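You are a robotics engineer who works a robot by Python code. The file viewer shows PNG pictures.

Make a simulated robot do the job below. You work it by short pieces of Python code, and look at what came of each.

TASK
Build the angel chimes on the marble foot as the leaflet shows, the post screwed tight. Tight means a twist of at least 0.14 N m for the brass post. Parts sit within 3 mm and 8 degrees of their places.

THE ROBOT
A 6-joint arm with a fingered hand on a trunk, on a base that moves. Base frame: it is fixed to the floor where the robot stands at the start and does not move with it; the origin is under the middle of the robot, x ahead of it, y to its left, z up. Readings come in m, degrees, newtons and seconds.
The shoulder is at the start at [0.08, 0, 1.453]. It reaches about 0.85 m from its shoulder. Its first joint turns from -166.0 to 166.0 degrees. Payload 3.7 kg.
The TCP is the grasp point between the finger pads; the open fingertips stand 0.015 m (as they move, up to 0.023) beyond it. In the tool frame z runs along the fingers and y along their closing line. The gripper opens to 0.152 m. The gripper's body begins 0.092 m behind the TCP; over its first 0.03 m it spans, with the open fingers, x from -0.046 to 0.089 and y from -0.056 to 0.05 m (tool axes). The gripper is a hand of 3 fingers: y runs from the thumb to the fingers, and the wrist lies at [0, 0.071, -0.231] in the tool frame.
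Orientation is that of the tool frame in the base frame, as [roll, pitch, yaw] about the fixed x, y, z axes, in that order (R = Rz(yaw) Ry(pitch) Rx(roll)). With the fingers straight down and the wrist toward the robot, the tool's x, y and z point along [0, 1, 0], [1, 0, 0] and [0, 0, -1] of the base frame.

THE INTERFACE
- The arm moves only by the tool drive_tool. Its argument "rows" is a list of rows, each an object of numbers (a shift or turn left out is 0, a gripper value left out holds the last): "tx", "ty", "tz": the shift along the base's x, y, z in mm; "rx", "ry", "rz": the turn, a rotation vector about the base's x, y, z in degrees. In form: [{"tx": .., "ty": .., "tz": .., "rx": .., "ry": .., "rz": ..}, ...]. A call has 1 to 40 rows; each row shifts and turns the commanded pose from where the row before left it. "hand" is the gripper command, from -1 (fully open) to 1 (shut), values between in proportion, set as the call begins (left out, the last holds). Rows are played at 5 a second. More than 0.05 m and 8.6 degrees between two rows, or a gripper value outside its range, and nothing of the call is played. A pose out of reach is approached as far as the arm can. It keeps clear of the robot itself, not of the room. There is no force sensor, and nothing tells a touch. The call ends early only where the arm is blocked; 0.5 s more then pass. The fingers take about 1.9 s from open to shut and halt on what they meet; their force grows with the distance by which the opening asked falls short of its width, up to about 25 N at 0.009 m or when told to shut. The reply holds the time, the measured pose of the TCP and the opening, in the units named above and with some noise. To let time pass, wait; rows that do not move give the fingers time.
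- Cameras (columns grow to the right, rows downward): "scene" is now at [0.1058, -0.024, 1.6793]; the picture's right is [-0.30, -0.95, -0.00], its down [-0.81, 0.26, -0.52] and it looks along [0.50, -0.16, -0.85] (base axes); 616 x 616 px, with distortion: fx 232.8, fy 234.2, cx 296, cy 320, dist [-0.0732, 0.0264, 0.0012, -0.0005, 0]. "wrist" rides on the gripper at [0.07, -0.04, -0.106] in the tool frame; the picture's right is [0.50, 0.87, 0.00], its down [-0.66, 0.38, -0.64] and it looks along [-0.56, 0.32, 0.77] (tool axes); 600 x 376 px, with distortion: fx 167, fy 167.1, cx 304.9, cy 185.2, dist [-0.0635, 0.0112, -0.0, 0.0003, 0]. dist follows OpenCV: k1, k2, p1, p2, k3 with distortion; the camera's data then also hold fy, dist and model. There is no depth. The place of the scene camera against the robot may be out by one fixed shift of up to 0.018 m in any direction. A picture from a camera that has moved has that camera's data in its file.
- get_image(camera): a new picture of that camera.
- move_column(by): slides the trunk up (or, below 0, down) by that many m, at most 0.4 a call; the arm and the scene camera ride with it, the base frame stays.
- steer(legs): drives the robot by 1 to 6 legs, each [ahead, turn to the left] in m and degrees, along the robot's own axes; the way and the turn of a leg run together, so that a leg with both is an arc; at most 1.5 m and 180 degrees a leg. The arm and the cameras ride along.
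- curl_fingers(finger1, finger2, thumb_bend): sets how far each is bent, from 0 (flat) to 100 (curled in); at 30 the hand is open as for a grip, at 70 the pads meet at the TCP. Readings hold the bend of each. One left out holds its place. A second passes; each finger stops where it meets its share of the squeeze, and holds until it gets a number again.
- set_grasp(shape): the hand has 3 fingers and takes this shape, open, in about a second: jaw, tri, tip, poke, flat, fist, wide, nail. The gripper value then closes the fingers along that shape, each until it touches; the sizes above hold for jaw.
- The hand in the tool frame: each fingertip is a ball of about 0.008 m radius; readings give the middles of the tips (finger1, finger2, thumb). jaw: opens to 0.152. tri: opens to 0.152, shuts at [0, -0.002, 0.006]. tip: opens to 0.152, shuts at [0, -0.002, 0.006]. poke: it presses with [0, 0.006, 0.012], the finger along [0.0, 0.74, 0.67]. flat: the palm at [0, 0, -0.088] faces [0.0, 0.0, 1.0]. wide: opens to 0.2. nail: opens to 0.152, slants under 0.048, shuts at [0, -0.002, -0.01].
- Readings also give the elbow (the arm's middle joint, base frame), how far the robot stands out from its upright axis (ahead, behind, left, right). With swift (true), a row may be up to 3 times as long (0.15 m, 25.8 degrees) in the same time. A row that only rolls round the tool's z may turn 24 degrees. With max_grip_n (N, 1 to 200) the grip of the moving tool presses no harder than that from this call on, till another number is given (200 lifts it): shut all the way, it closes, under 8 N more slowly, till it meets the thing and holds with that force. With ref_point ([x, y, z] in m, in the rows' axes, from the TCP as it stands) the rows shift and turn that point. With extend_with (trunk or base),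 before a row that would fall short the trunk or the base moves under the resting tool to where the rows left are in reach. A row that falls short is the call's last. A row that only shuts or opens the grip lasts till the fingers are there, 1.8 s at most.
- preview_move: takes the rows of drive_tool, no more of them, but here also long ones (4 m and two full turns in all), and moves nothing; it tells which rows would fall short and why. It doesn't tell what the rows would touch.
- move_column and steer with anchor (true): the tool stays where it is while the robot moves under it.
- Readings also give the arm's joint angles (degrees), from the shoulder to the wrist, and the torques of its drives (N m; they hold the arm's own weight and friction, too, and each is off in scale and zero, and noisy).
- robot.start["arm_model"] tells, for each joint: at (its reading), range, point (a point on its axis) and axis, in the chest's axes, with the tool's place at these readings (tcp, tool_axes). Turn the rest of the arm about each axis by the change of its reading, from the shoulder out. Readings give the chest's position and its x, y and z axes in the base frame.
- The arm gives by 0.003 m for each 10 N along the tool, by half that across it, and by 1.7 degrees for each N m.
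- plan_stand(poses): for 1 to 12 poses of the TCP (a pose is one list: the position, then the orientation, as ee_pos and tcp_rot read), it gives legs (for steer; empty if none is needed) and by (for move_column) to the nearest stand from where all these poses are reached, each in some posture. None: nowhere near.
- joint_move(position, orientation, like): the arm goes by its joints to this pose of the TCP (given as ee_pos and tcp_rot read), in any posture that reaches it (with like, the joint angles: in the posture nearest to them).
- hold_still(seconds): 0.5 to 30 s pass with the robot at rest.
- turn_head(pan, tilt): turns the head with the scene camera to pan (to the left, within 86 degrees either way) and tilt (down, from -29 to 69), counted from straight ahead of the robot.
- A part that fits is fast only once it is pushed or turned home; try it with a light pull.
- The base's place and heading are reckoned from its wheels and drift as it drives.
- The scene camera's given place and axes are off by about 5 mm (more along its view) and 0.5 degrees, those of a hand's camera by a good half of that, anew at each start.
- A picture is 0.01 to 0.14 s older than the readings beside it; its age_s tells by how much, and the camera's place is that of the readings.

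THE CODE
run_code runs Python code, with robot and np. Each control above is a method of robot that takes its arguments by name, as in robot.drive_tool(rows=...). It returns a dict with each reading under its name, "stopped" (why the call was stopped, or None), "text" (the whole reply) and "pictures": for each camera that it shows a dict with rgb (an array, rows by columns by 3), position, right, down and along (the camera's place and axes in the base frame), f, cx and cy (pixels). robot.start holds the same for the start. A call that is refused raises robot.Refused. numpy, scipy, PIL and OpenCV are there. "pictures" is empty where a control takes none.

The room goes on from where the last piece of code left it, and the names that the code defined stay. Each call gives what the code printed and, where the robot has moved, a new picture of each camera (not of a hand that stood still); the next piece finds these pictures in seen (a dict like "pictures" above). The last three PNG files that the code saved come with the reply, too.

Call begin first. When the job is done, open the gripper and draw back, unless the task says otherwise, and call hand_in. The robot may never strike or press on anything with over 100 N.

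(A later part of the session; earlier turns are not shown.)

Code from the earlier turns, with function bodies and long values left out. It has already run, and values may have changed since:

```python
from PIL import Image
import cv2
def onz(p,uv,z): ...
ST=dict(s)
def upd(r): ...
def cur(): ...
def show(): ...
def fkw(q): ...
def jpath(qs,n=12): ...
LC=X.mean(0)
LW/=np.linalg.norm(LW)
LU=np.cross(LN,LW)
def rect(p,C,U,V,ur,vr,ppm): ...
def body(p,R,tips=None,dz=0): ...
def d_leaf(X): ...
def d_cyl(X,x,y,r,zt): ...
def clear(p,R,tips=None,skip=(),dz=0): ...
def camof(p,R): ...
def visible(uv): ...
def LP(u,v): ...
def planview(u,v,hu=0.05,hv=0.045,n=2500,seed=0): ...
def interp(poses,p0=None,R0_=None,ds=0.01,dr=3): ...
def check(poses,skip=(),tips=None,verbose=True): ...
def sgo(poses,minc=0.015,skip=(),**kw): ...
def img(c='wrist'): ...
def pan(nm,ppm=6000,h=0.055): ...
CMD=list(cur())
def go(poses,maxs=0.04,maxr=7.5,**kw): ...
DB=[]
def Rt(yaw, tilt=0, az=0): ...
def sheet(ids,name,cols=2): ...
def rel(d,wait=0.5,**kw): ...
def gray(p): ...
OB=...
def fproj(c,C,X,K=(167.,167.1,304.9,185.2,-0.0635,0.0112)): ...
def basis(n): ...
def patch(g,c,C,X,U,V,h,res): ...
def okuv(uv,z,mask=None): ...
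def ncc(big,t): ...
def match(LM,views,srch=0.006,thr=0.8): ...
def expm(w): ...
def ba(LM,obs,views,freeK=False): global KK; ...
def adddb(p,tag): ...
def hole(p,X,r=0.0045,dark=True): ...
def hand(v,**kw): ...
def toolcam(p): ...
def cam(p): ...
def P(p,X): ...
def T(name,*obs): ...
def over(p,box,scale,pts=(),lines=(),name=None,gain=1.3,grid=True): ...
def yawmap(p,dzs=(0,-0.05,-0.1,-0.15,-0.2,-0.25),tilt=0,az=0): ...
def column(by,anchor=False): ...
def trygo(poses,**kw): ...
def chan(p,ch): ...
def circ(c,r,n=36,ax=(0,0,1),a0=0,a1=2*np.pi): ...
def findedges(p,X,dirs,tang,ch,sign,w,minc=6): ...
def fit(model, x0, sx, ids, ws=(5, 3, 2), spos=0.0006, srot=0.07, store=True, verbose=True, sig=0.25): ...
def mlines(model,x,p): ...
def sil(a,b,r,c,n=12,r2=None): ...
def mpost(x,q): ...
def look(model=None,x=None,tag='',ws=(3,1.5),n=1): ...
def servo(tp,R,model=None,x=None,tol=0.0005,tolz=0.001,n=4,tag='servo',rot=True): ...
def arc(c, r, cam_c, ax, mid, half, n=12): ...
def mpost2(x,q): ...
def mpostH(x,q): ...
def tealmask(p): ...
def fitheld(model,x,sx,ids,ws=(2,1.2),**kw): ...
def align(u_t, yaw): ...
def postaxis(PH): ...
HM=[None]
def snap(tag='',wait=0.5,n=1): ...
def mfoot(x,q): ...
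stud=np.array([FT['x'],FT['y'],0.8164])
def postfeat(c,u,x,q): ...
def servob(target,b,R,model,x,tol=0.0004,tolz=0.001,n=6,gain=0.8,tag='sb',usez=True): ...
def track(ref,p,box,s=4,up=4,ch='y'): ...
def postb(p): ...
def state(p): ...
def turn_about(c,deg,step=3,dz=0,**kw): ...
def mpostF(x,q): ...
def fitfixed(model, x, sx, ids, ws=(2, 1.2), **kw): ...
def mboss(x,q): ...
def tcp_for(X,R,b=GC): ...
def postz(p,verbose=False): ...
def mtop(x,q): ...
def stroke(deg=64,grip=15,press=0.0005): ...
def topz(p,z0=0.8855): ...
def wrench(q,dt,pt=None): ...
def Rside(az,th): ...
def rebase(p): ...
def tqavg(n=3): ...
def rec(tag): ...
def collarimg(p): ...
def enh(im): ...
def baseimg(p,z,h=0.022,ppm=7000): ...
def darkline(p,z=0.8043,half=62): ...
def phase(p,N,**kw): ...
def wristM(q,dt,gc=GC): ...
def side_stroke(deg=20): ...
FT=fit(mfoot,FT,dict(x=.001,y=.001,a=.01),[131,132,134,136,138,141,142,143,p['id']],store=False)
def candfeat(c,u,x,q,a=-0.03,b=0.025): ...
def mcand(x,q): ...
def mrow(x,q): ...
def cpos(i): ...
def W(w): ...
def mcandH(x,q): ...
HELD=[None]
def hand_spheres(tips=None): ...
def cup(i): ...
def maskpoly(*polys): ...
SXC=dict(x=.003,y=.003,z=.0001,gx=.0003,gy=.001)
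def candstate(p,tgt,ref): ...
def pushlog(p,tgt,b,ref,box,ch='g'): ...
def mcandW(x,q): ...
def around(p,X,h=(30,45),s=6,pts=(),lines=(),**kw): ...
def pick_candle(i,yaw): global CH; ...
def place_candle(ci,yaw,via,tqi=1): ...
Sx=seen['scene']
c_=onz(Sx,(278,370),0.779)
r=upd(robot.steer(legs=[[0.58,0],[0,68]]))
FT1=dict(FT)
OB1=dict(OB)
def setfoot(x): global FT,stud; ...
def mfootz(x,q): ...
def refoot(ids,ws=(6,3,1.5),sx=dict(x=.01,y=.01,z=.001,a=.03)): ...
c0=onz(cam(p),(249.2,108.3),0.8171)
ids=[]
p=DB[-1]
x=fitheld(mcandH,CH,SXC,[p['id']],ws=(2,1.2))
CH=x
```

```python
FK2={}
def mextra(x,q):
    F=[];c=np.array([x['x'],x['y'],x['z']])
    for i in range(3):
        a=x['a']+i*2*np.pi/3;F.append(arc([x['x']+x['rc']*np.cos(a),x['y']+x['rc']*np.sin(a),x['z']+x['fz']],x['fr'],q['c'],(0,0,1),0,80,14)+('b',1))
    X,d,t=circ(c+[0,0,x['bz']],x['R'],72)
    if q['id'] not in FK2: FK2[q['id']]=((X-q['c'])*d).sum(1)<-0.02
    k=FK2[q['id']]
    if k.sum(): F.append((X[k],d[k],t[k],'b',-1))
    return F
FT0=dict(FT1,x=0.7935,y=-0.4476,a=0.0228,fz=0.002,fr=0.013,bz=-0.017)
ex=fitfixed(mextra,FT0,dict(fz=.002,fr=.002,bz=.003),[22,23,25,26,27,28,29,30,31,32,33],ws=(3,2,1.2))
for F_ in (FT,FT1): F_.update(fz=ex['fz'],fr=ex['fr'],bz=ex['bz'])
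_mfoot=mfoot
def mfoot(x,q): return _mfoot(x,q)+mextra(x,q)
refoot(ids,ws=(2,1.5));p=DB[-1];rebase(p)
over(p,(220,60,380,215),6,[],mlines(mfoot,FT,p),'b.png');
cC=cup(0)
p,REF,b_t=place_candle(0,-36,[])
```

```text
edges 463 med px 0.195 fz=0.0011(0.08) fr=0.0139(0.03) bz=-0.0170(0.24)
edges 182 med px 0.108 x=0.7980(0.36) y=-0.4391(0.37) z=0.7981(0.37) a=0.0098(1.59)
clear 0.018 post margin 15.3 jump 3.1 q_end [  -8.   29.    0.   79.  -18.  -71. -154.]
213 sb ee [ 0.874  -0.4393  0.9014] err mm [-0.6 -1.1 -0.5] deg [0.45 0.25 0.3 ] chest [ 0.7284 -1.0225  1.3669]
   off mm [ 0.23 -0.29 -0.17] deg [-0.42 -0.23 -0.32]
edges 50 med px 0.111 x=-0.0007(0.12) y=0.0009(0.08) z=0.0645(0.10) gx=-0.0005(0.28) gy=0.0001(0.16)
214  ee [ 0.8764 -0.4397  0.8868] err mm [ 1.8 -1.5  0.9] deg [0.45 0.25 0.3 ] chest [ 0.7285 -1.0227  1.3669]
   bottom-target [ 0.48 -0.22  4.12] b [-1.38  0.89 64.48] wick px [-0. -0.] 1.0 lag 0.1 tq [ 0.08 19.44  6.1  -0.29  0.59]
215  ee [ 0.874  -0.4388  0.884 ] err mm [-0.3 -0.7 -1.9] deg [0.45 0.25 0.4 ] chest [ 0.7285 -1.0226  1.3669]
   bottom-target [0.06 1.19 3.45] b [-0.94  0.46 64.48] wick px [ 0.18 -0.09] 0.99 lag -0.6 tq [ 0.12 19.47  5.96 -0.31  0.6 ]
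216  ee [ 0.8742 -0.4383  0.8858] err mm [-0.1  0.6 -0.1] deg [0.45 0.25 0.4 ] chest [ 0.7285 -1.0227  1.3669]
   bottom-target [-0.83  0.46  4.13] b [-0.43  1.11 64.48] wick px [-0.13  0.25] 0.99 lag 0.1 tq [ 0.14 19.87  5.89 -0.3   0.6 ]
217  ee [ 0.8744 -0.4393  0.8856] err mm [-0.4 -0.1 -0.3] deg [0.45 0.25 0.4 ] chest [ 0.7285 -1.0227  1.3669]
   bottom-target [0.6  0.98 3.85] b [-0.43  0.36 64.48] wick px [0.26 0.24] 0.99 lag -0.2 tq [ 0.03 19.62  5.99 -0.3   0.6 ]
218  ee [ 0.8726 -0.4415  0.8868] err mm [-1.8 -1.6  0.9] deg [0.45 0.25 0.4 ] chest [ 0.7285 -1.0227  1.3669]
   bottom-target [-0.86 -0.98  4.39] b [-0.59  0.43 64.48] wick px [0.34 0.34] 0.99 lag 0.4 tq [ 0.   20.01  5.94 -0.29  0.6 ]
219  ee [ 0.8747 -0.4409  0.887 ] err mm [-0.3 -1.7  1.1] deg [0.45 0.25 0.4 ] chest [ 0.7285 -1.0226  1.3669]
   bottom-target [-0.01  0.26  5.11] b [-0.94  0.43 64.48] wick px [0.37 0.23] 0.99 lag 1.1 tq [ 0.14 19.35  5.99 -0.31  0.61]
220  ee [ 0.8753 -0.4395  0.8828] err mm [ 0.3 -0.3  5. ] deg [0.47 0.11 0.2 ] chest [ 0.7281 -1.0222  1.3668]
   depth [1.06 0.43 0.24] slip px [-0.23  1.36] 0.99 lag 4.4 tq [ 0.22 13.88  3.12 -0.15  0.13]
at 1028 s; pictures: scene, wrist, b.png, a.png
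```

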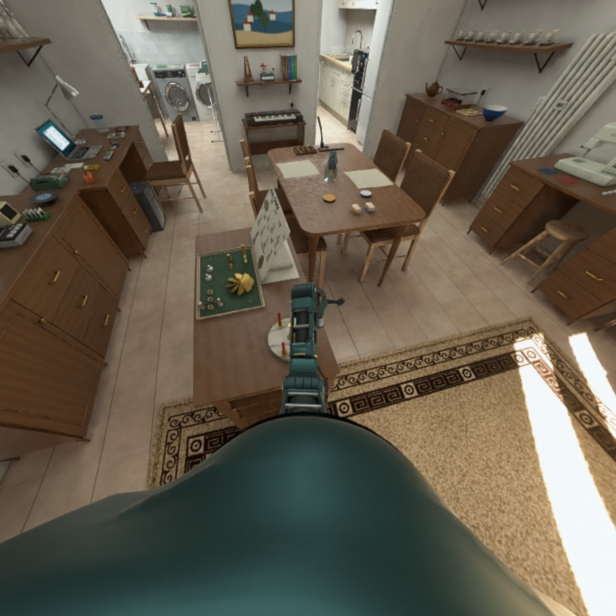

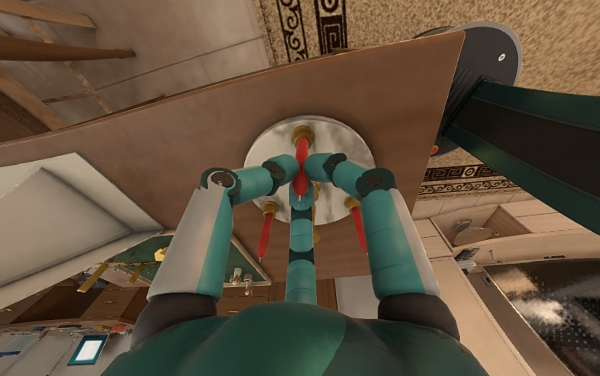

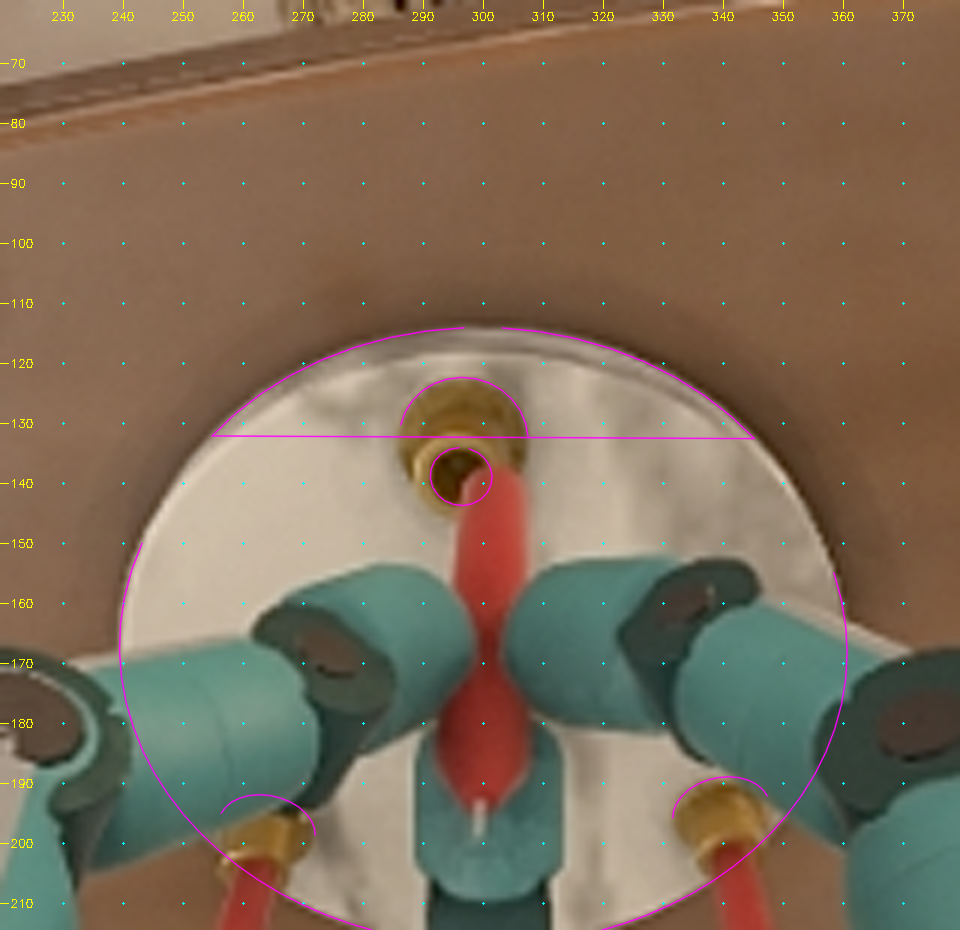

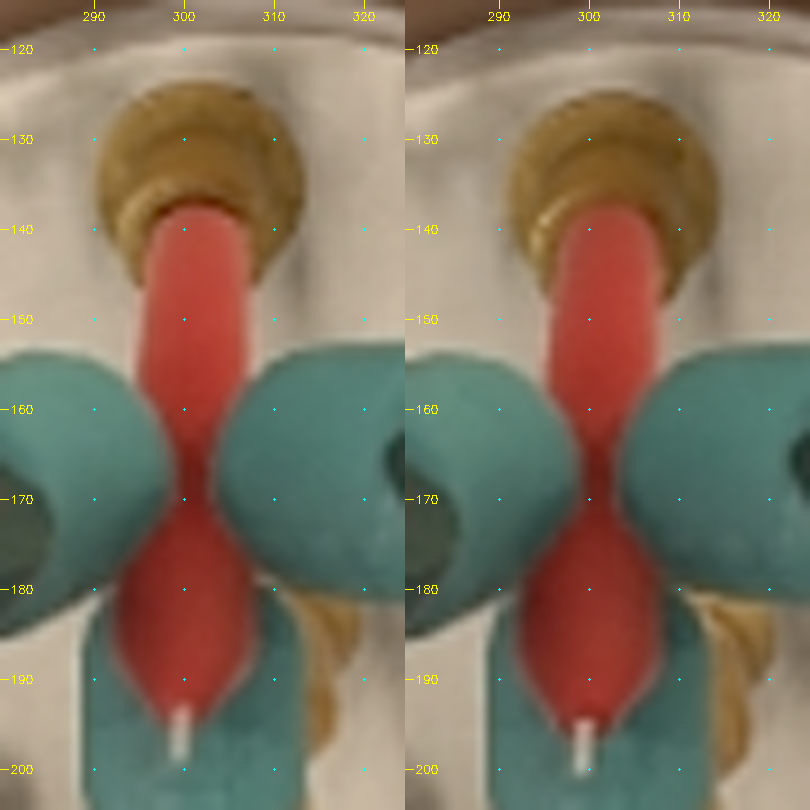

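```python
go([(CMD[0]+[-0.0006,-0.0002,0.0065],CMD[1])],maxs=0.002);p=look(mfoot,FT);d=pushlog(p,cC,b_t,REF,(292,184,305,201))
CH['z']-=max(0,d[1]-0.23)*0.0011;REF=p
for k in range(8):
    e=candstate(p,cC,REF)
    if np.hypot(e[0],e[1])<0.0005: break
    go([(CMD[0]+[e[0]*.6,e[1]*.6,0],CMD[1])]);p=look(mfoot,FT)
x=fitheld(mcandH,CH,SXC,[p['id']],ws=(2,1.2));b_t=np.array([x['x'],x['y'],x['z']]);pa=p
for k in range(4):
    go([(CMD[0]-[0,0,0.0015],CMD[1])],maxs=0.0008);p=look(mfoot,FT);d=pushlog(p,cC,b_t,REF,(292,184,305,201))
    if p['tq'][1]<17.8: break
Image.fromarray(np.hstack([over(a,(280,115,325,165),12,[],[]) for a in (pa,p)])).save('a.png')
```

```text
221  ee [ 0.875  -0.4401  0.8836] err mm [ 0.6 -0.7 -0.7] deg [0.25 0.14 0.4 ] chest [ 0.7278 -1.0215  1.3678]
   depth [-0.28 -0.18  1.8 ] slip px [-0.2  -0.06] 1.0 lag -0.6 tq [ 0.13 20.16  6.   -0.32  0.6 ]
   bottom-target [-0.99 -0.4   1.8 ] b [-1.18  1.49 64.48] wick px [-0. -0.] 1.0 lag -0.6 tq [ 0.13 20.16  6.   -0.32  0.6 ]
222  ee [ 0.8759 -0.4394  0.8846] err mm [ 0.9 -0.2  0.3] deg [0.25 0.14 0.4 ] chest [ 0.7278 -1.0215  1.3678]
   bottom-target [ 1.57 -0.2   2.6 ] b [-0.02  0.52 64.48] wick px [ 0.12 -0.16] 0.99 lag 0.2 tq [ 0.05 19.66  6.   -0.32  0.61]
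223  ee [ 0.8742 -0.4387  0.8844] err mm [0.1 0.4 0.1] deg [0.25 0.14 0.4 ] chest [ 0.7278 -1.0215  1.3678]
   bottom-target [-0.76 -0.11  2.14] b [-1.02  1.34 64.48] wick px [0.23 0.4 ] 0.99 lag -0.2 tq [ 0.1  19.75  6.07 -0.29  0.59]
224  ee [ 0.8743 -0.4387  0.8844] err mm [-0.2  0.3  0.1] deg [0.25 0.14 0.4 ] chest [ 0.7278 -1.0215  1.3678]
   bottom-target [-0.49 -0.34  2.08] b [-0.67  1.39 64.48] wick px [0.04 0.52] 1.0 lag -0.3 tq [ 0.08 19.68  5.98 -0.3   0.6 ]
225  ee [ 0.8742 -0.4387  0.8844] err mm [-0.6  0.1  0.1] deg [0.25 0.14 0.4 ] chest [ 0.7278 -1.0215  1.3678]
   bottom-target [-0.96 -0.02  2.07] b [-1.23  1.39 64.48] wick px [0.05 0.09] 1.0 lag -0.3 tq [ 0.13 19.62  6.01 -0.3   0.59]
226  ee [ 0.8758 -0.4391  0.8852] err mm [ 0.4 -0.3  0.9] deg [0.25 0.14 0.4 ] chest [ 0.7278 -1.0215  1.3678]
   bottom-target [ 0.87 -0.17  2.79] b [-0.6   0.93 64.48] wick px [0.16 0.3 ] 0.99 lag 0.4 tq [ 0.13 19.79  5.85 -0.32  0.59]
227  ee [ 0.8757 -0.4391  0.8852] err mm [ 0.8 -0.4  0.9] deg [0.25 0.14 0.4 ] chest [ 0.7278 -1.0215  1.3678]
   bottom-target [ 0.36 -0.36  2.74] b [-0.92  1.32 64.48] wick px [0.04 0.36] 1.0 lag 0.4 tq [ 0.05 19.64  6.   -0.28  0.59]
228  ee [ 0.8739 -0.4388  0.8844] err mm [-0.8 -0.3  0.1] deg [0.25 0.14 0.4 ] chest [ 0.7278 -1.0215  1.3678]
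   bottom-target [-0.89  0.16  3.05] b [-1.24  1.15 64.48] wick px [0.36 0.24] 0.99 lag 0.7 tq [ 0.2  19.79  6.03 -0.3   0.59]
229  ee [ 0.8758 -0.4394  0.8848] err mm [ 0.6 -0.8  0.5] deg [0.25 0.14 0.4 ] chest [ 0.7278 -1.0215  1.3678]
edges 50 med px 0.079 x=-0.0007(0.11) y=0.0012(0.08) z=0.0645(0.10) gx=-0.0004(0.28) gy=0.0001(0.16)
230  ee [ 0.8766 -0.44    0.8828] err mm [ 1.4 -1.4 -0. ] deg [0.11 0.12 0.4 ] chest [ 0.7278 -1.0215  1.3678]
   depth [ 0.59 -0.6   1.3 ] slip px [-0.14  0.48] 0.99 lag 0.4 tq [ 0.1  19.66  5.65 -0.3   0.56]
231  ee [ 0.8765 -0.44    0.8824] err mm [ 1.3 -1.4  1.1] deg [0.31 0.22 0.3 ] chest [ 0.7277 -1.0218  1.3678]
   depth [ 0.44 -0.61  0.56] slip px [-0.11  0.88] 0.99 lag 1.2 tq [ 0.14 17.21  5.06 -0.25  0.39]
at 1042 s; pictures: scene, wrist, a.png
```

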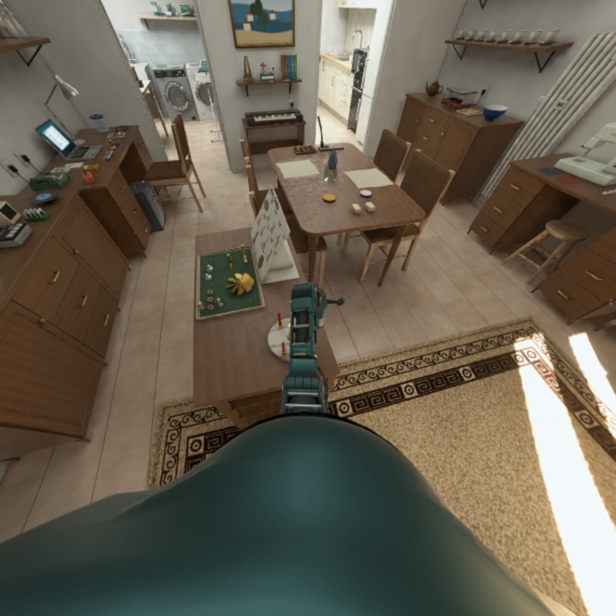

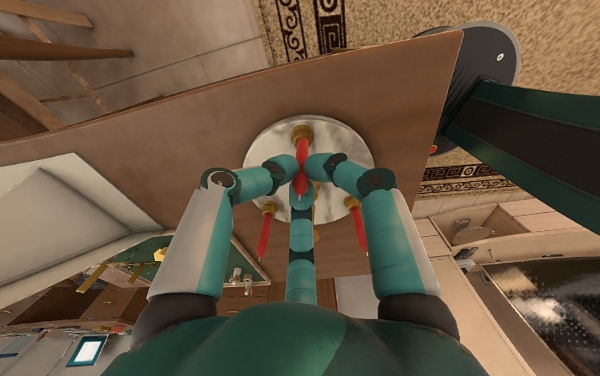

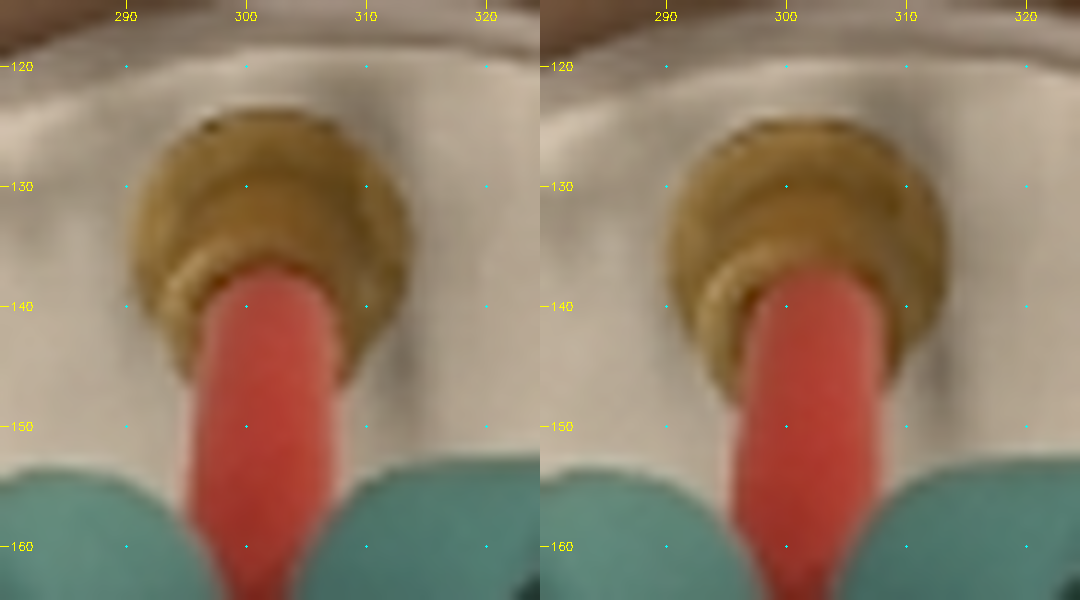

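```python
for k in range(6):
    w=p['t']+p['Rt']@b_t;e=(cC-w)*[1,1,0]
    if (w-cC)[2]<-0.001: break
    up=CMD[0]+[0,0,0.003]+e*0.8
    go([(up,CMD[1]),(up,CMD[1]),(up-[0,0,0.0035 if k==0 else 0.003],CMD[1])],maxs=0.001);p=look(mfoot,FT);d=pushlog(p,cC,b_t,REF,(292,184,305,201))
    if p['tq'][1]>18.6:
        go([(CMD[0]-[0,0,0.001],CMD[1])]);p=look(mfoot,FT);d=pushlog(p,cC,b_t,REF,(292,184,305,201))
over(p,(280,115,325,165),12,[],[],'a.png');
```

```text
232  ee [ 0.8756 -0.4377  0.8809] err mm [0.8 0.4 0.1] deg [0.17 0.2  0.3 ] chest [ 0.7278 -1.0214  1.3678]
   depth [ 0.4   1.24 -0.51] slip px [-0.17  0.21] 0.99 lag 0.6 tq [ 0.07 19.79  5.95 -0.33  0.61]
233  ee [ 0.8753 -0.4377  0.8795] err mm [ 0.5  0.4 -0.3] deg [0.17 0.2  0.3 ] chest [ 0.7278 -1.0215  1.3678]
   depth [ 0.25  1.23 -1.44] slip px [-0.22 -0.02] 0.99 lag 0.7 tq [ 0.27 19.86  6.05 -0.3   0.65]
at 1046 s; pictures: scene, wrist, a.png
```

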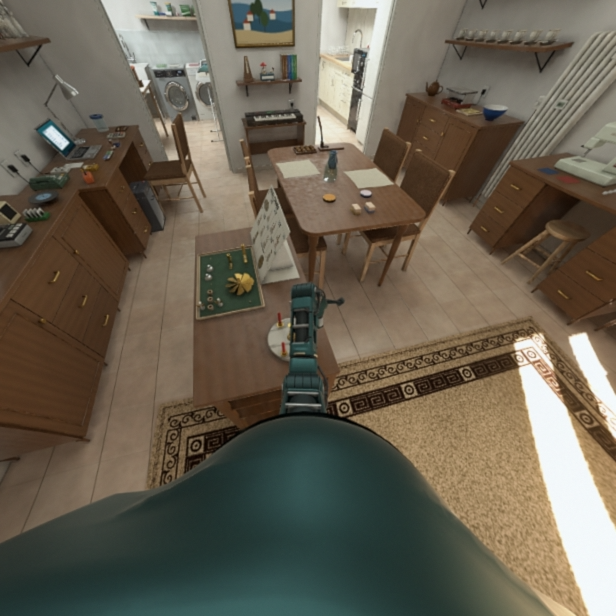

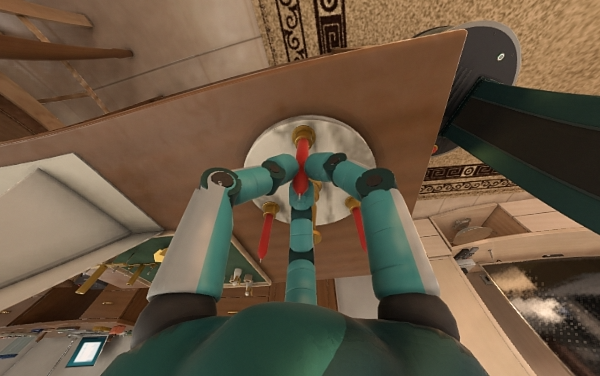

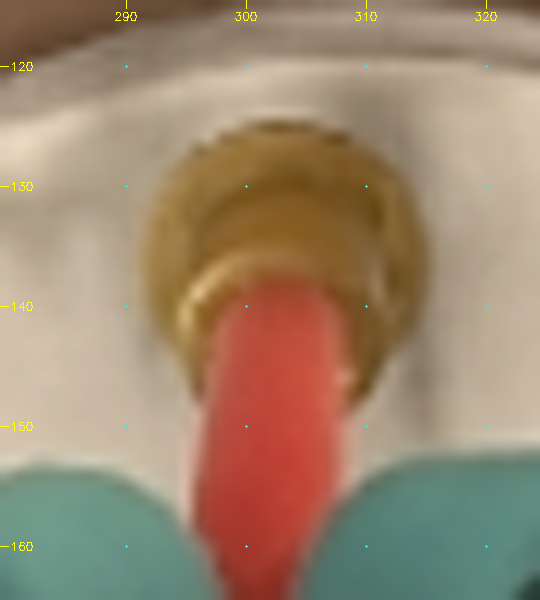

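```python
go([(CMD[0]+[-0.0002,-0.0005,-0.006],CMD[1])],maxs=0.0015);p=look(mfoot,FT);d=pushlog(p,cC,b_t,REF,(292,184,305,201))
for k in range(8):
    if p['tq'][1]<16.3: break
    go([(CMD[0]-[0,0,0.003 if k<1 else 0.0015],CMD[1])],maxs=0.001);p=look(mfoot,FT);d=pushlog(p,cC,b_t,REF,(292,184,305,201))
depth=(p['t']+p['Rt']@b_t-cC)[2]
if depth<-0.012:
    go([(CMD[0]+[0,0,0.002],CMD[1])]);hand(W(0.026));HELD[0]=None;HM[0]=None;CUPS=[]
    p=look(mfoot,FT);rebase(p)
    go([(CMD[0]+[0,0,0.05],CMD[1])],maxs=0.012);OB['kC']=(cC[0],cC[1],0.006,0.89)
    around(p,cC+[0,0,0.035],pts=[cC+[0,0,0.072]],name='a.png')
```

```text
234  ee [ 0.8735 -0.4384  0.8732] err mm [-1.1  0.2 -0.6] deg [0.25 0.14 0.4 ] chest [ 0.7278 -1.0214  1.3678]
   depth [-0.82  0.7  -7.41] slip px [-0.06  0.43] 1.0 lag 0.7 tq [ 0.16 19.88  6.01 -0.3   0.61]
235  ee [ 0.8747 -0.4386  0.8717] err mm [ 0.1 -0.   0.9] deg [0.17 0.2  0.3 ] chest [ 0.7278 -1.0215  1.3678]
   depth [ 0.69  0.34 -9.96] slip px [0.13 0.22] 0.99 lag 1.2 tq [ 0.16 19.78  5.83 -0.32  0.59]
236  ee [ 0.8754 -0.4382  0.8705] err mm [0.8 0.4 1.2] deg [0.17 0.2  0.4 ] chest [ 0.7278 -1.0215  1.3678]
   depth [  0.66   0.65 -11.76] slip px [0.04 0.11] 1.0 lag 0.9 tq [ 0.15 20.01  6.05 -0.32  0.62]
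237  ee [ 0.8757 -0.4375  0.8678] err mm [ 1.1  1.1 -0. ] deg [0.17 0.2  0.3 ] chest [ 0.7278 -1.0215  1.3678]
   depth [  0.2    0.82 -14.03] slip px [-0.22  0.03] 1.0 lag 0.1 tq [ 0.05 19.59  6.01 -0.34  0.61]
238  ee [ 0.8747 -0.4397  0.867 ] err mm [ 0.1 -1.1  0.7] deg [0.17 0.2  0.3 ] chest [ 0.7278 -1.0215  1.3678]
   depth [ -0.06   0.21 -14.89] slip px [0.11 0.45] 0.99 lag 0.7 tq [ 0.17 19.13  5.8  -0.31  0.55]
239  ee [ 0.8746 -0.4398  0.8665] err mm [-0.  -1.2  1.7] deg [0.25 0.14 0.3 ] chest [ 0.7277 -1.0219  1.3678]
   depth [ -0.13   0.17 -15.18] slip px [0.02 0.93] 1.0 lag 1.9 tq [ 0.2  17.46  5.2  -0.25  0.42]
240  ee [ 0.8744 -0.4399  0.8665] err mm [-0.2 -1.3  3.2] deg [0.25 0.14 0.3 ] chest [ 0.7278 -1.0229  1.3677]
   depth [ -0.19   0.4  -15.43] slip px [-0.04  1.1 ] 0.99 lag 3.2 tq [ 0.13 16.16  4.38 -0.18  0.29]
241  ee [ 0.8743 -0.4392  0.8671] err mm [-0.3 -0.6  1.8] deg [0.17 0.2  0.3 ] chest [ 0.7293 -1.0211  1.3679]
at 1061 s; pictures: scene, wrist, a.png
```

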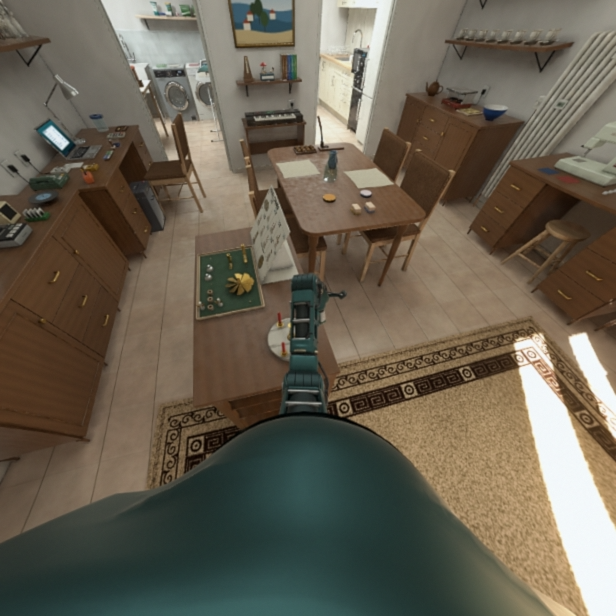

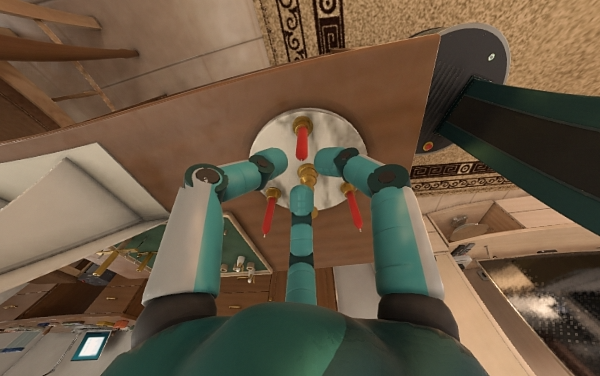

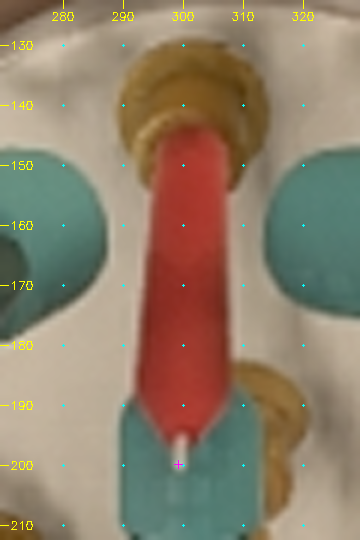

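```python
sgo([(np.array([0.92,-0.50,0.93]),Rt(-45))]);hand(-1)
sgo([(np.array([0.90,-0.60,0.93]),Rt(-70)),(np.array([0.83,-0.60,0.90]),Rt(-110,25,85))]);pa=look(mfoot,FT,n=2)
over(pa,(180,60,420,310),4,[cup(i)+[0,0,0.072] for i in range(3)]+[[FT['x'],FT['y'],z] for z in (0.8851,1.02)],[],'a.png')
sgo([(np.array([0.86,-0.60,0.95]),Rt(-60)),(np.array([0.86,-0.58,0.985]),Rt(-45))])
hand(W(0.03));column(0.09)
```

```text
clear 0.015 kC margin 17.0 jump 1.9 q_end [  -1.   23.    0.   96.  -18.  -82. -155.]
Traceback (most recent call last):
  File "code93", line 2, in <module>
    sgo([(np.array([0.92,-0.50,0.93]),Rt(-45))]);hand(-1)
    ~~~^^^^^^^^^^^^^^^^^^^^^^^^^^^^^^^^^^^^^^^^^
  File "code11", line 21, in sgo
    if d<minc or m<0.5 or j>30: raise RuntimeError('path not safe')
                                ^^^^^^^^^^^^^^^^^^^^^^^^^^^^^^^^^^^
RuntimeError: path not safe
at 1061 s; pictures: none, as the robot has not moved
```

```python
go([(CMD[0]+[0,0,0.015],CMD[1])])
sgo([(np.array([0.92,-0.53,0.94]),Rt(-45))]);hand(-0.6)
sgo([(np.array([0.90,-0.60,0.93]),Rt(-65)),(np.array([0.83,-0.58,0.90]),Rt(-110,30,85))]);pa=look(mfoot,FT,n=2)
over(pa,(180,60,420,310),4,[cup(i)+[0,0,0.072] for i in range(3)]+[[FT['x'],FT['y'],z] for z in (0.8851,1.02)],[],'a.png')
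sgo([(np.array([0.86,-0.60,0.94]),Rt(-60)),(np.array([0.86,-0.58,0.975]),Rt(-45))])
hand(W(0.03));column(0.09)
```

```text
clear 0.019 post margin 14.6 jump 2.1 q_end [   0.   19.    0.  104.  -17.  -87. -157.]
clear 0.056 kB margin 15.6 jump 4.3 q_end [-18.  -2.   0. 118. -40. -99. -72.]
242  ee [ 0.8284 -0.5797  0.9008] err mm [-1.6  0.3  0.8] deg [ 0.14 -0.24 -0.2 ] chest [ 0.7292 -1.0213  1.3679]
clear 0.052 kB margin 14.8 jump 3.8 q_end [  -7.   13.    0.  122.  -22. -100. -156.]
t 1073.7 pos [0.8592, -0.5807, 1.0662] rot [-179.8, -0.1, -45.2] w 0.0308 bend [62.0, 63.0, 62.0] q [-7.4, 13.2, 0.0, 122.7, -22.1, -100.5, -156.2] chest [0.728, -1.0216, 1.4571]
at 1074 s; pictures: scene, wrist, a.png
```

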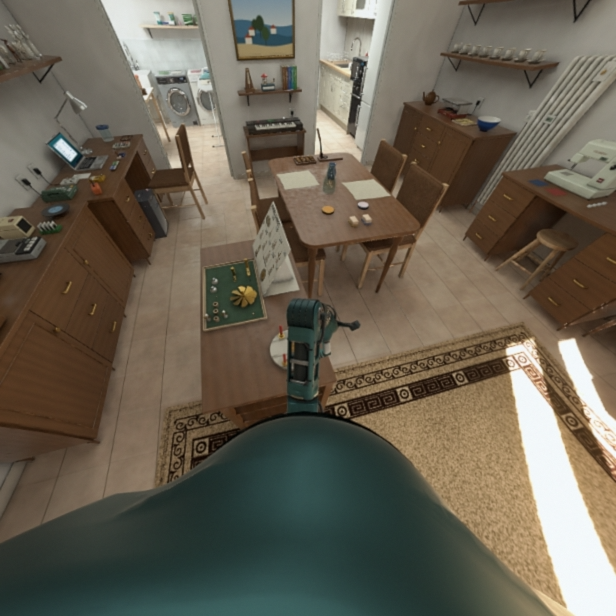

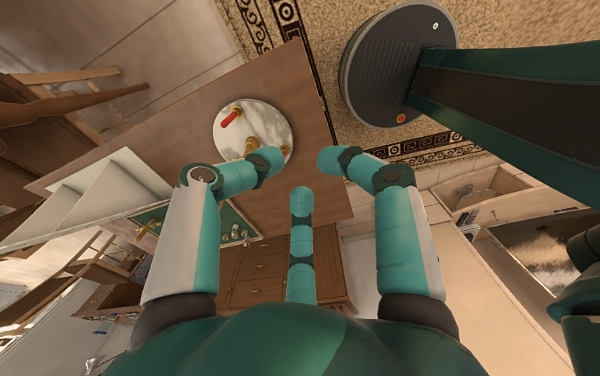

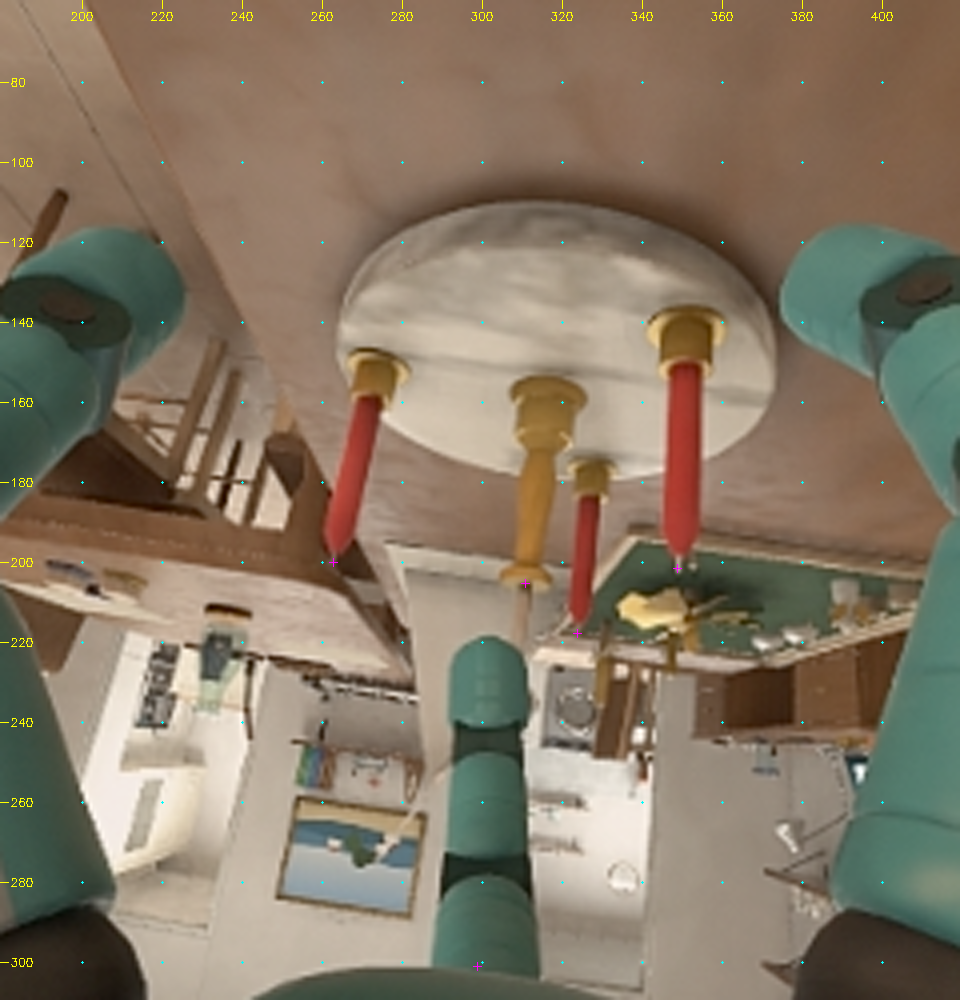

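```python
r=upd(robot.steer(legs=[[0,-67.2],[-0.585,0],[0,87]]));print(r['robot x, y, heading'],r['stopped'])
upd(robot.turn_head(pan=-35,tilt=55));
```

```text
[0.1559, -1.0651, 88.0] None
at 1085 s; pictures: scene, wrist
```

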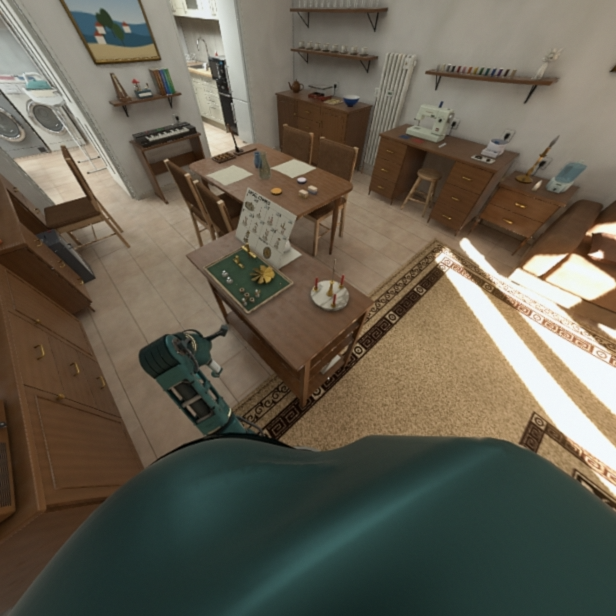

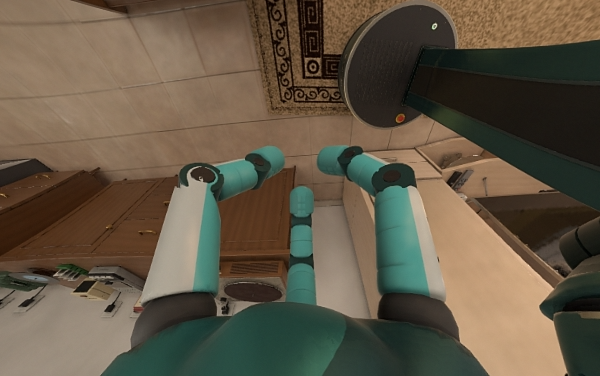

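```python
Sx=seen['scene'];print(onz(Sx,(297,371),0.779),onz(Sx,(373,301),0.779),onz(Sx,(187.5,256),0.779),onz(Sx,(329.5,295.5),0.80))
def aim(t):
    x,y,h=ST['robot x, y, heading'];a=np.degrees(np.arctan2(t[1]-y,t[0]-x));return (a-h+180)%360-180,np.hypot(t[0]-x,t[1]-y)
TG=(0.115,-0.38)
a,d=aim(TG);r=upd(robot.steer(legs=[[0,float(a)]]));print(a,d,r['robot x, y, heading'],r['stopped'])
a,d=aim(TG)
if abs(a)>1: r=upd(robot.steer(legs=[[0,float(a)]]));print(r['robot x, y, heading'])
r=upd(robot.steer(legs=[[0.3,0]]));print(r['robot x, y, heading'],r['stopped'],aim(TG))
```

```text
[ 0.4356 -0.662   0.779 ] [ 0.972  -0.5954  0.779 ] [0.3434 0.3171 0.779 ] [ 0.8029 -0.4469  0.8   ]
5.5164638122936935 0.6863197651241001 [0.1527, -1.0582, 93.3] None
[0.1354, -0.7711, 93.4] None (np.float64(-0.41412527795500864), np.float64(0.39163167645122887))
at 1088 s; pictures: scene, wrist
```

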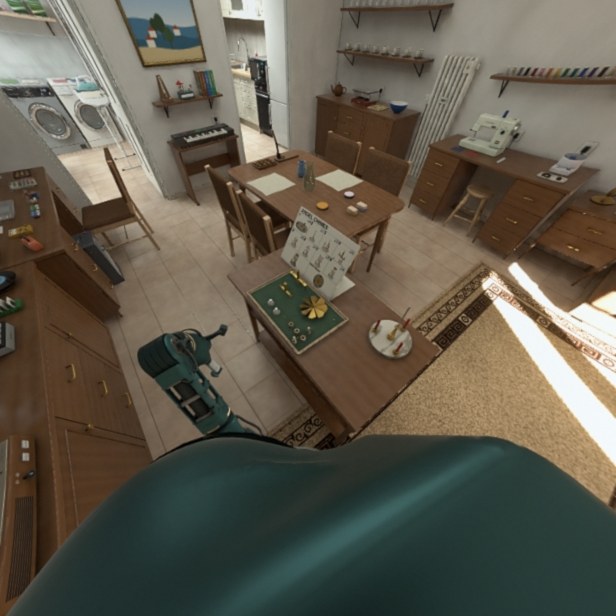

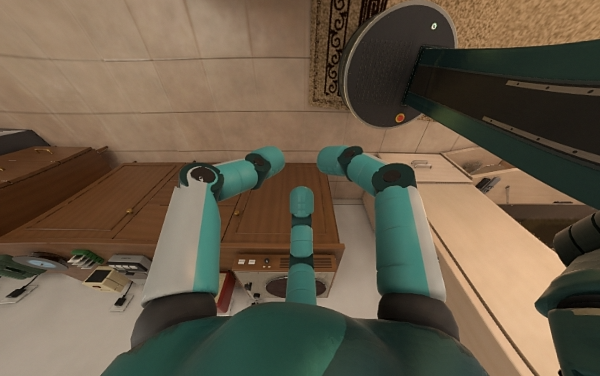

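```python
r=upd(robot.steer(legs=[[0.40,0]]));print(r['robot x, y, heading'],r['stopped'])
r=upd(robot.steer(legs=[[0,float(5-ST['robot x, y, heading'][2])]]));print(r['robot x, y, heading'],r['stopped'],r['chest position'],r['chest axes'])
upd(robot.turn_head(pan=0,tilt=58));CMD[0],CMD[1]=cur()
OB=dict(OB1);OB['kC']=(0,0,0,0);setfoot(dict(FT1))
p=look(None)
over(p,(150,0,450,250),4,[cup(i)+[0,0,0.072] for i in range(3)]+[np.r_[cpos(i),0.802] for i in range(3)],[circ([FT['x'],FT['y'],FT['z']],FT['R'],60)[0]],'a.png');show()
```

```text
[0.1116, -0.3865, 93.6] None
[0.1118, -0.3864, 7.7] None [0.1064, -0.3568, 1.4549] [[0.9913, 0.132, 0.0017], [-0.1319, 0.9911, -0.0199], [-0.0043, 0.0195, 0.9998]]
243  ee [ 0.5642 -0.3154  1.0736] err mm [-0.2 -0.1  0.1] deg [0. 0. 0.] chest [ 0.108  -0.3563  1.4536]
t 1097.7 pos [0.5642, -0.3154, 1.0736] rot [-179.6, -0.2, -110.0] w 0.0308 bend [62.0, 63.0, 62.0] q [-3.2, 13.7, 0.0, 125.0, -19.0, -102.1, -159.1] chest [0.108, -0.3563, 1.4536]
at 1098 s; pictures: scene, wrist, a.png
```

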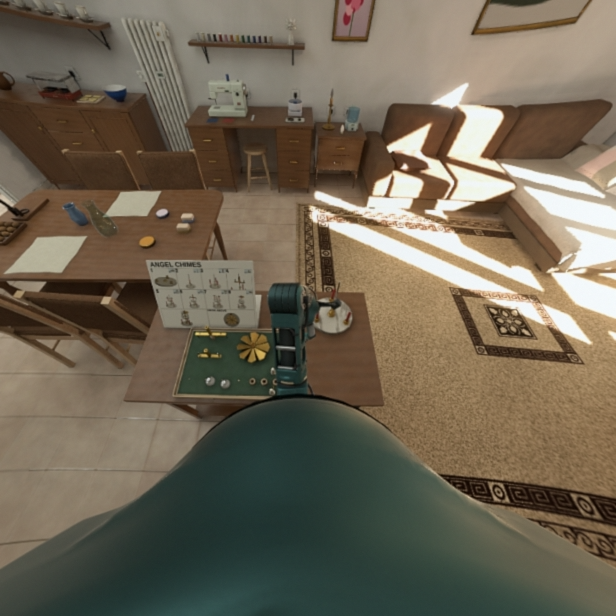

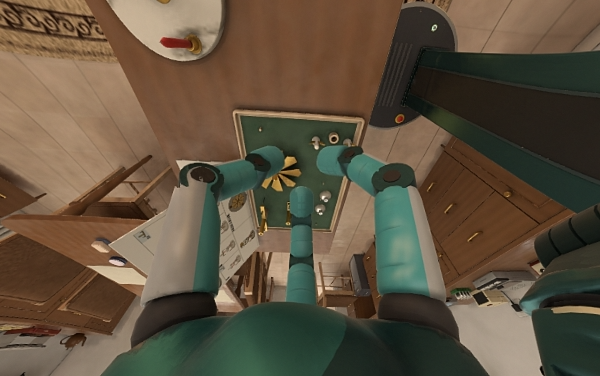

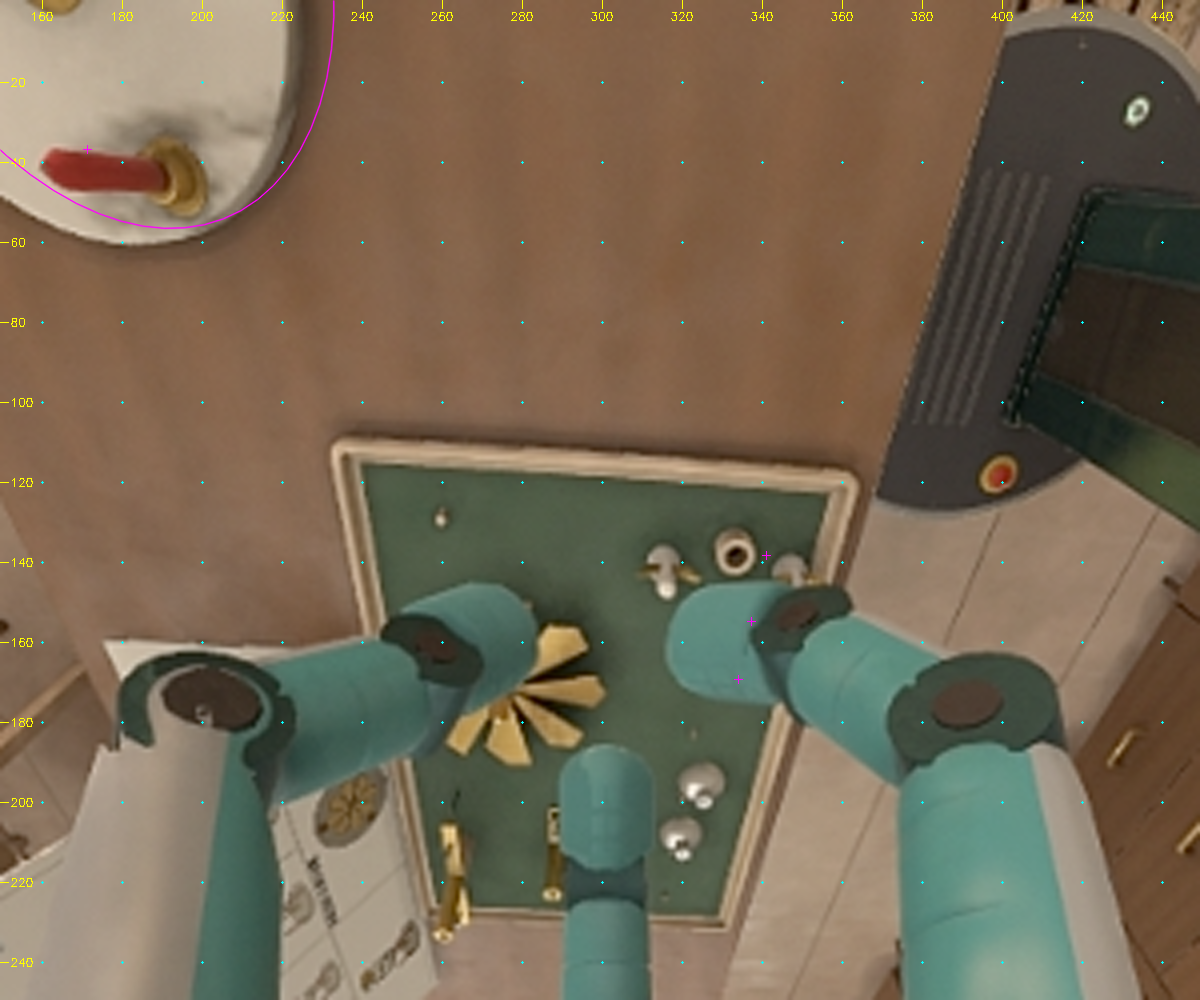

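```python
d1=onz(cam(p),(333.3,138.3),0.802)-np.r_[cpos(2),0.802];d2=onz(cam(p),(160,40),0.888)-(cup(1)+[0,0,0.071]);print(d1,d2)
r=upd(robot.steer(legs=[[0.025,0]]));print(r['robot x, y, heading'],r['stopped'],r['chest position']);CMD[0],CMD[1]=cur()
dd=(d1+d2)/2
setfoot(dict(FT,x=FT['x']+dd[0],y=FT['y']+dd[1]))
sgo([(np.array([0.68,-0.42,1.07]),Rt(-125))]);column(-0.1)
ids=[]
for pp_,R in (((0.72,-0.44,0.97),Rt(-165)),((0.77,-0.44,1.05),Rt(-165)),((0.81,-0.44,1.05),Rt(-140)),((0.80,-0.42,1.05),Rt(-113))):
    pc=cur()[0];sgo([(np.array([min(pc[0],pp_[0]),pp_[1],pp_[2]]),R),(np.array(pp_),R)],minc=0.012);ids.append(look(None)['id'])
refoot(ids,ws=(5,3,1.5));p=DB[-1];rebase(p)
Image.fromarray(np.hstack([around(DB[i],stud,(70,70),4,[[FT['x'],FT['y'],1.02]],mlines(mfoot,FT,DB[i])) for i in ids[1:]])).save('a.png')
```

```text
[0.0182 0.0035 0.    ] [ 0.0177  0.0059 -0.0001]
[0.1371, -0.3806, 7.6] None [0.1359, -0.3529, 1.4547]
clear 0.109 post margin 12.8 jump 1.9 q_end [  12.   26.    0.  102.  -18.  -93. -156.]
t 1103.5 pos [0.6776, -0.4228, 0.9757] rot [-179.6, 0.2, -125.2] w 0.0308 bend [62.0, 63.0, 62.0] q [12.3, 26.5, 0.0, 102.9, -18.1, -93.3, -156.3] chest [0.1315, -0.3548, 1.3556]
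clear 0.054 post margin 9.8 jump 2.9 q_end [  10.   39.    0.   78.  -37. -100. -120.]
244  ee [ 0.7202 -0.4422  0.9696] err mm [ 0.2 -2.2 -0.4] deg [ 0.17  0.15 -0.1 ] chest [ 0.1317 -0.3549  1.3556]
clear 0.027 post margin 4.9 jump 4.2 q_end [  10.   54.    0.   66.  -38. -102. -122.]
245  ee [ 0.7711 -0.441   1.0503] err mm [ 1.1 -1.   0.3] deg [ 0.17  0.15 -0.1 ] chest [ 0.1317 -0.3549  1.3556]
clear 0.018 post margin 13.9 jump 4.5 q_end [  12.   56.    0.   59.  -27.  -86. -139.]
246  ee [ 0.8108 -0.4436  1.0507] err mm [ 0.8 -3.6  0.7] deg [ 0.29  0.12 -0.1 ] chest [ 0.132  -0.3555  1.3551]
clear 0.017 post margin 7.7 jump 2.6 q_end [  13.   51.    0.   72.  -11.  -85. -164.]
247  ee [ 0.7997 -0.4227  1.0496] err mm [-0.3 -2.7 -0.4] deg [-0.04 -0.09  0.  ] chest [ 0.1322 -0.3551  1.3545]
edges 350 med px 0.115 x=0.8128(0.34) y=-0.4392(0.34) z=0.7978(0.32) a=0.0247(1.35)
at 1113 s; pictures: scene, wrist, a.png
```

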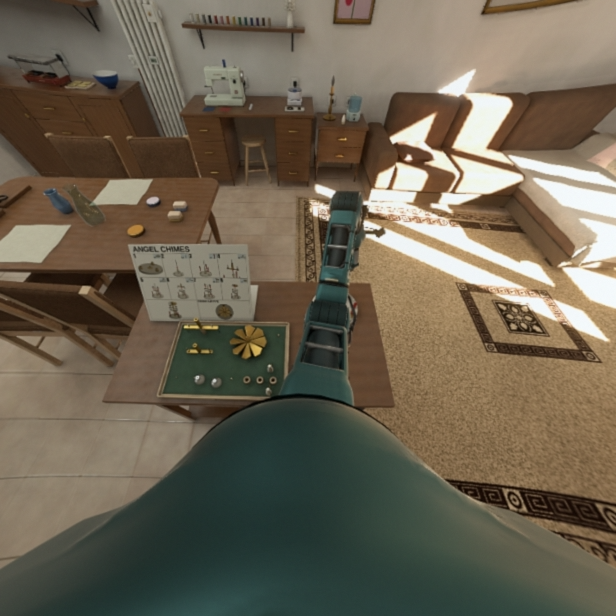

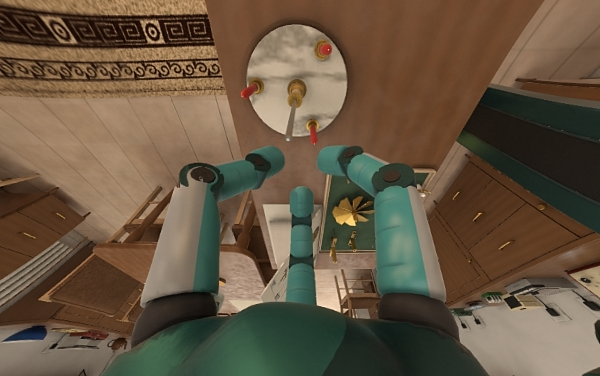

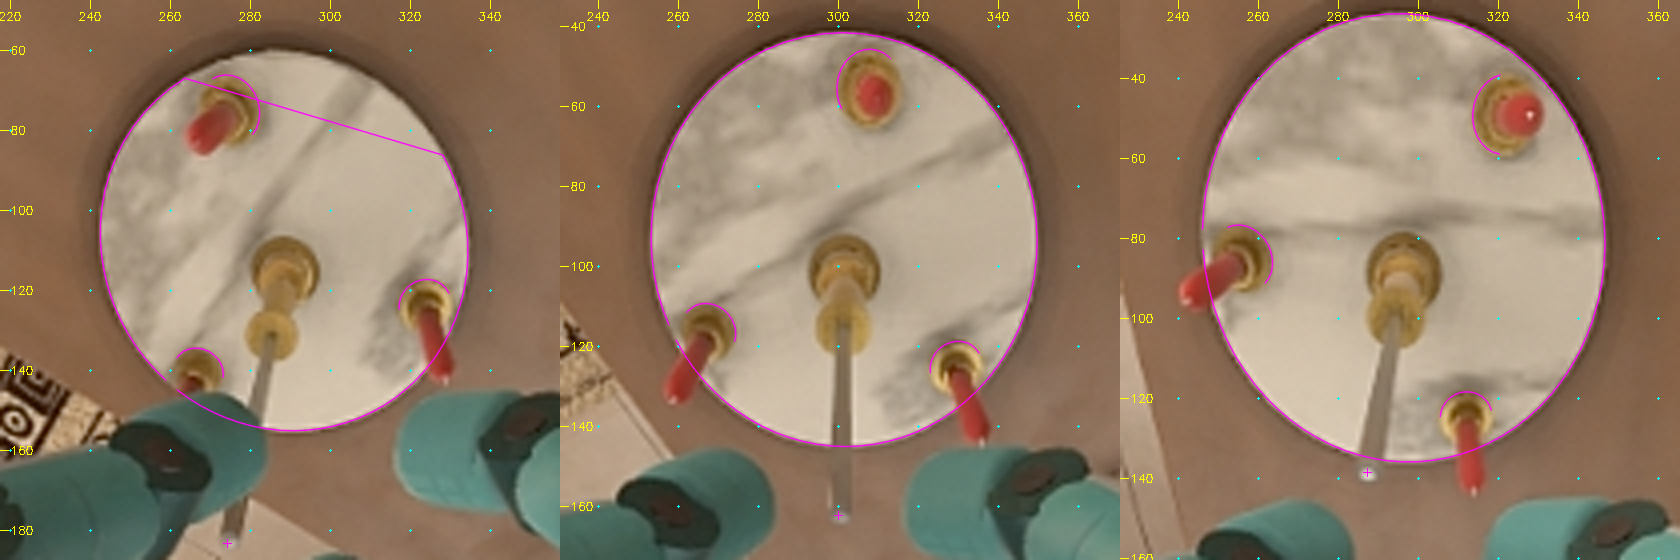

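```python
def leafcrop(p,u,v,hu,hv,ppm=16000):
    im=rect(cam(p),LC0,LW,LU,(u-hu,u+hu),(v-hv,v+hv),ppm)[:int(2*hv*ppm)-2,:int(2*hu*ppm)-2].astype(np.float32)
    im=im+1.0*(im-cv2.GaussianBlur(im,(0,0),12));return np.clip(im*1.45,0,255).astype(np.uint8)
LC0=LC.copy();byt={p['tag']:p for p in DB[13:21]}
Image.fromarray(np.hstack([leafcrop(byt['p7'],0.105,-0.068,0.018,0.02),leafcrop(byt['p8'],0.205,-0.068,0.018,0.02),leafcrop(byt['fin'],-0.044,-0.138,0.02,0.02)])).save('a.png')
Image.fromarray(np.hstack([leafcrop(byt['p7'],0.141,-0.038,0.012,0.011,25000),leafcrop(DB[8],0.154,-0.15,0.036,0.036,7639)[:548]])).save('b.png')
```

```text
at 1113 s; pictures: a.png, b.png
```

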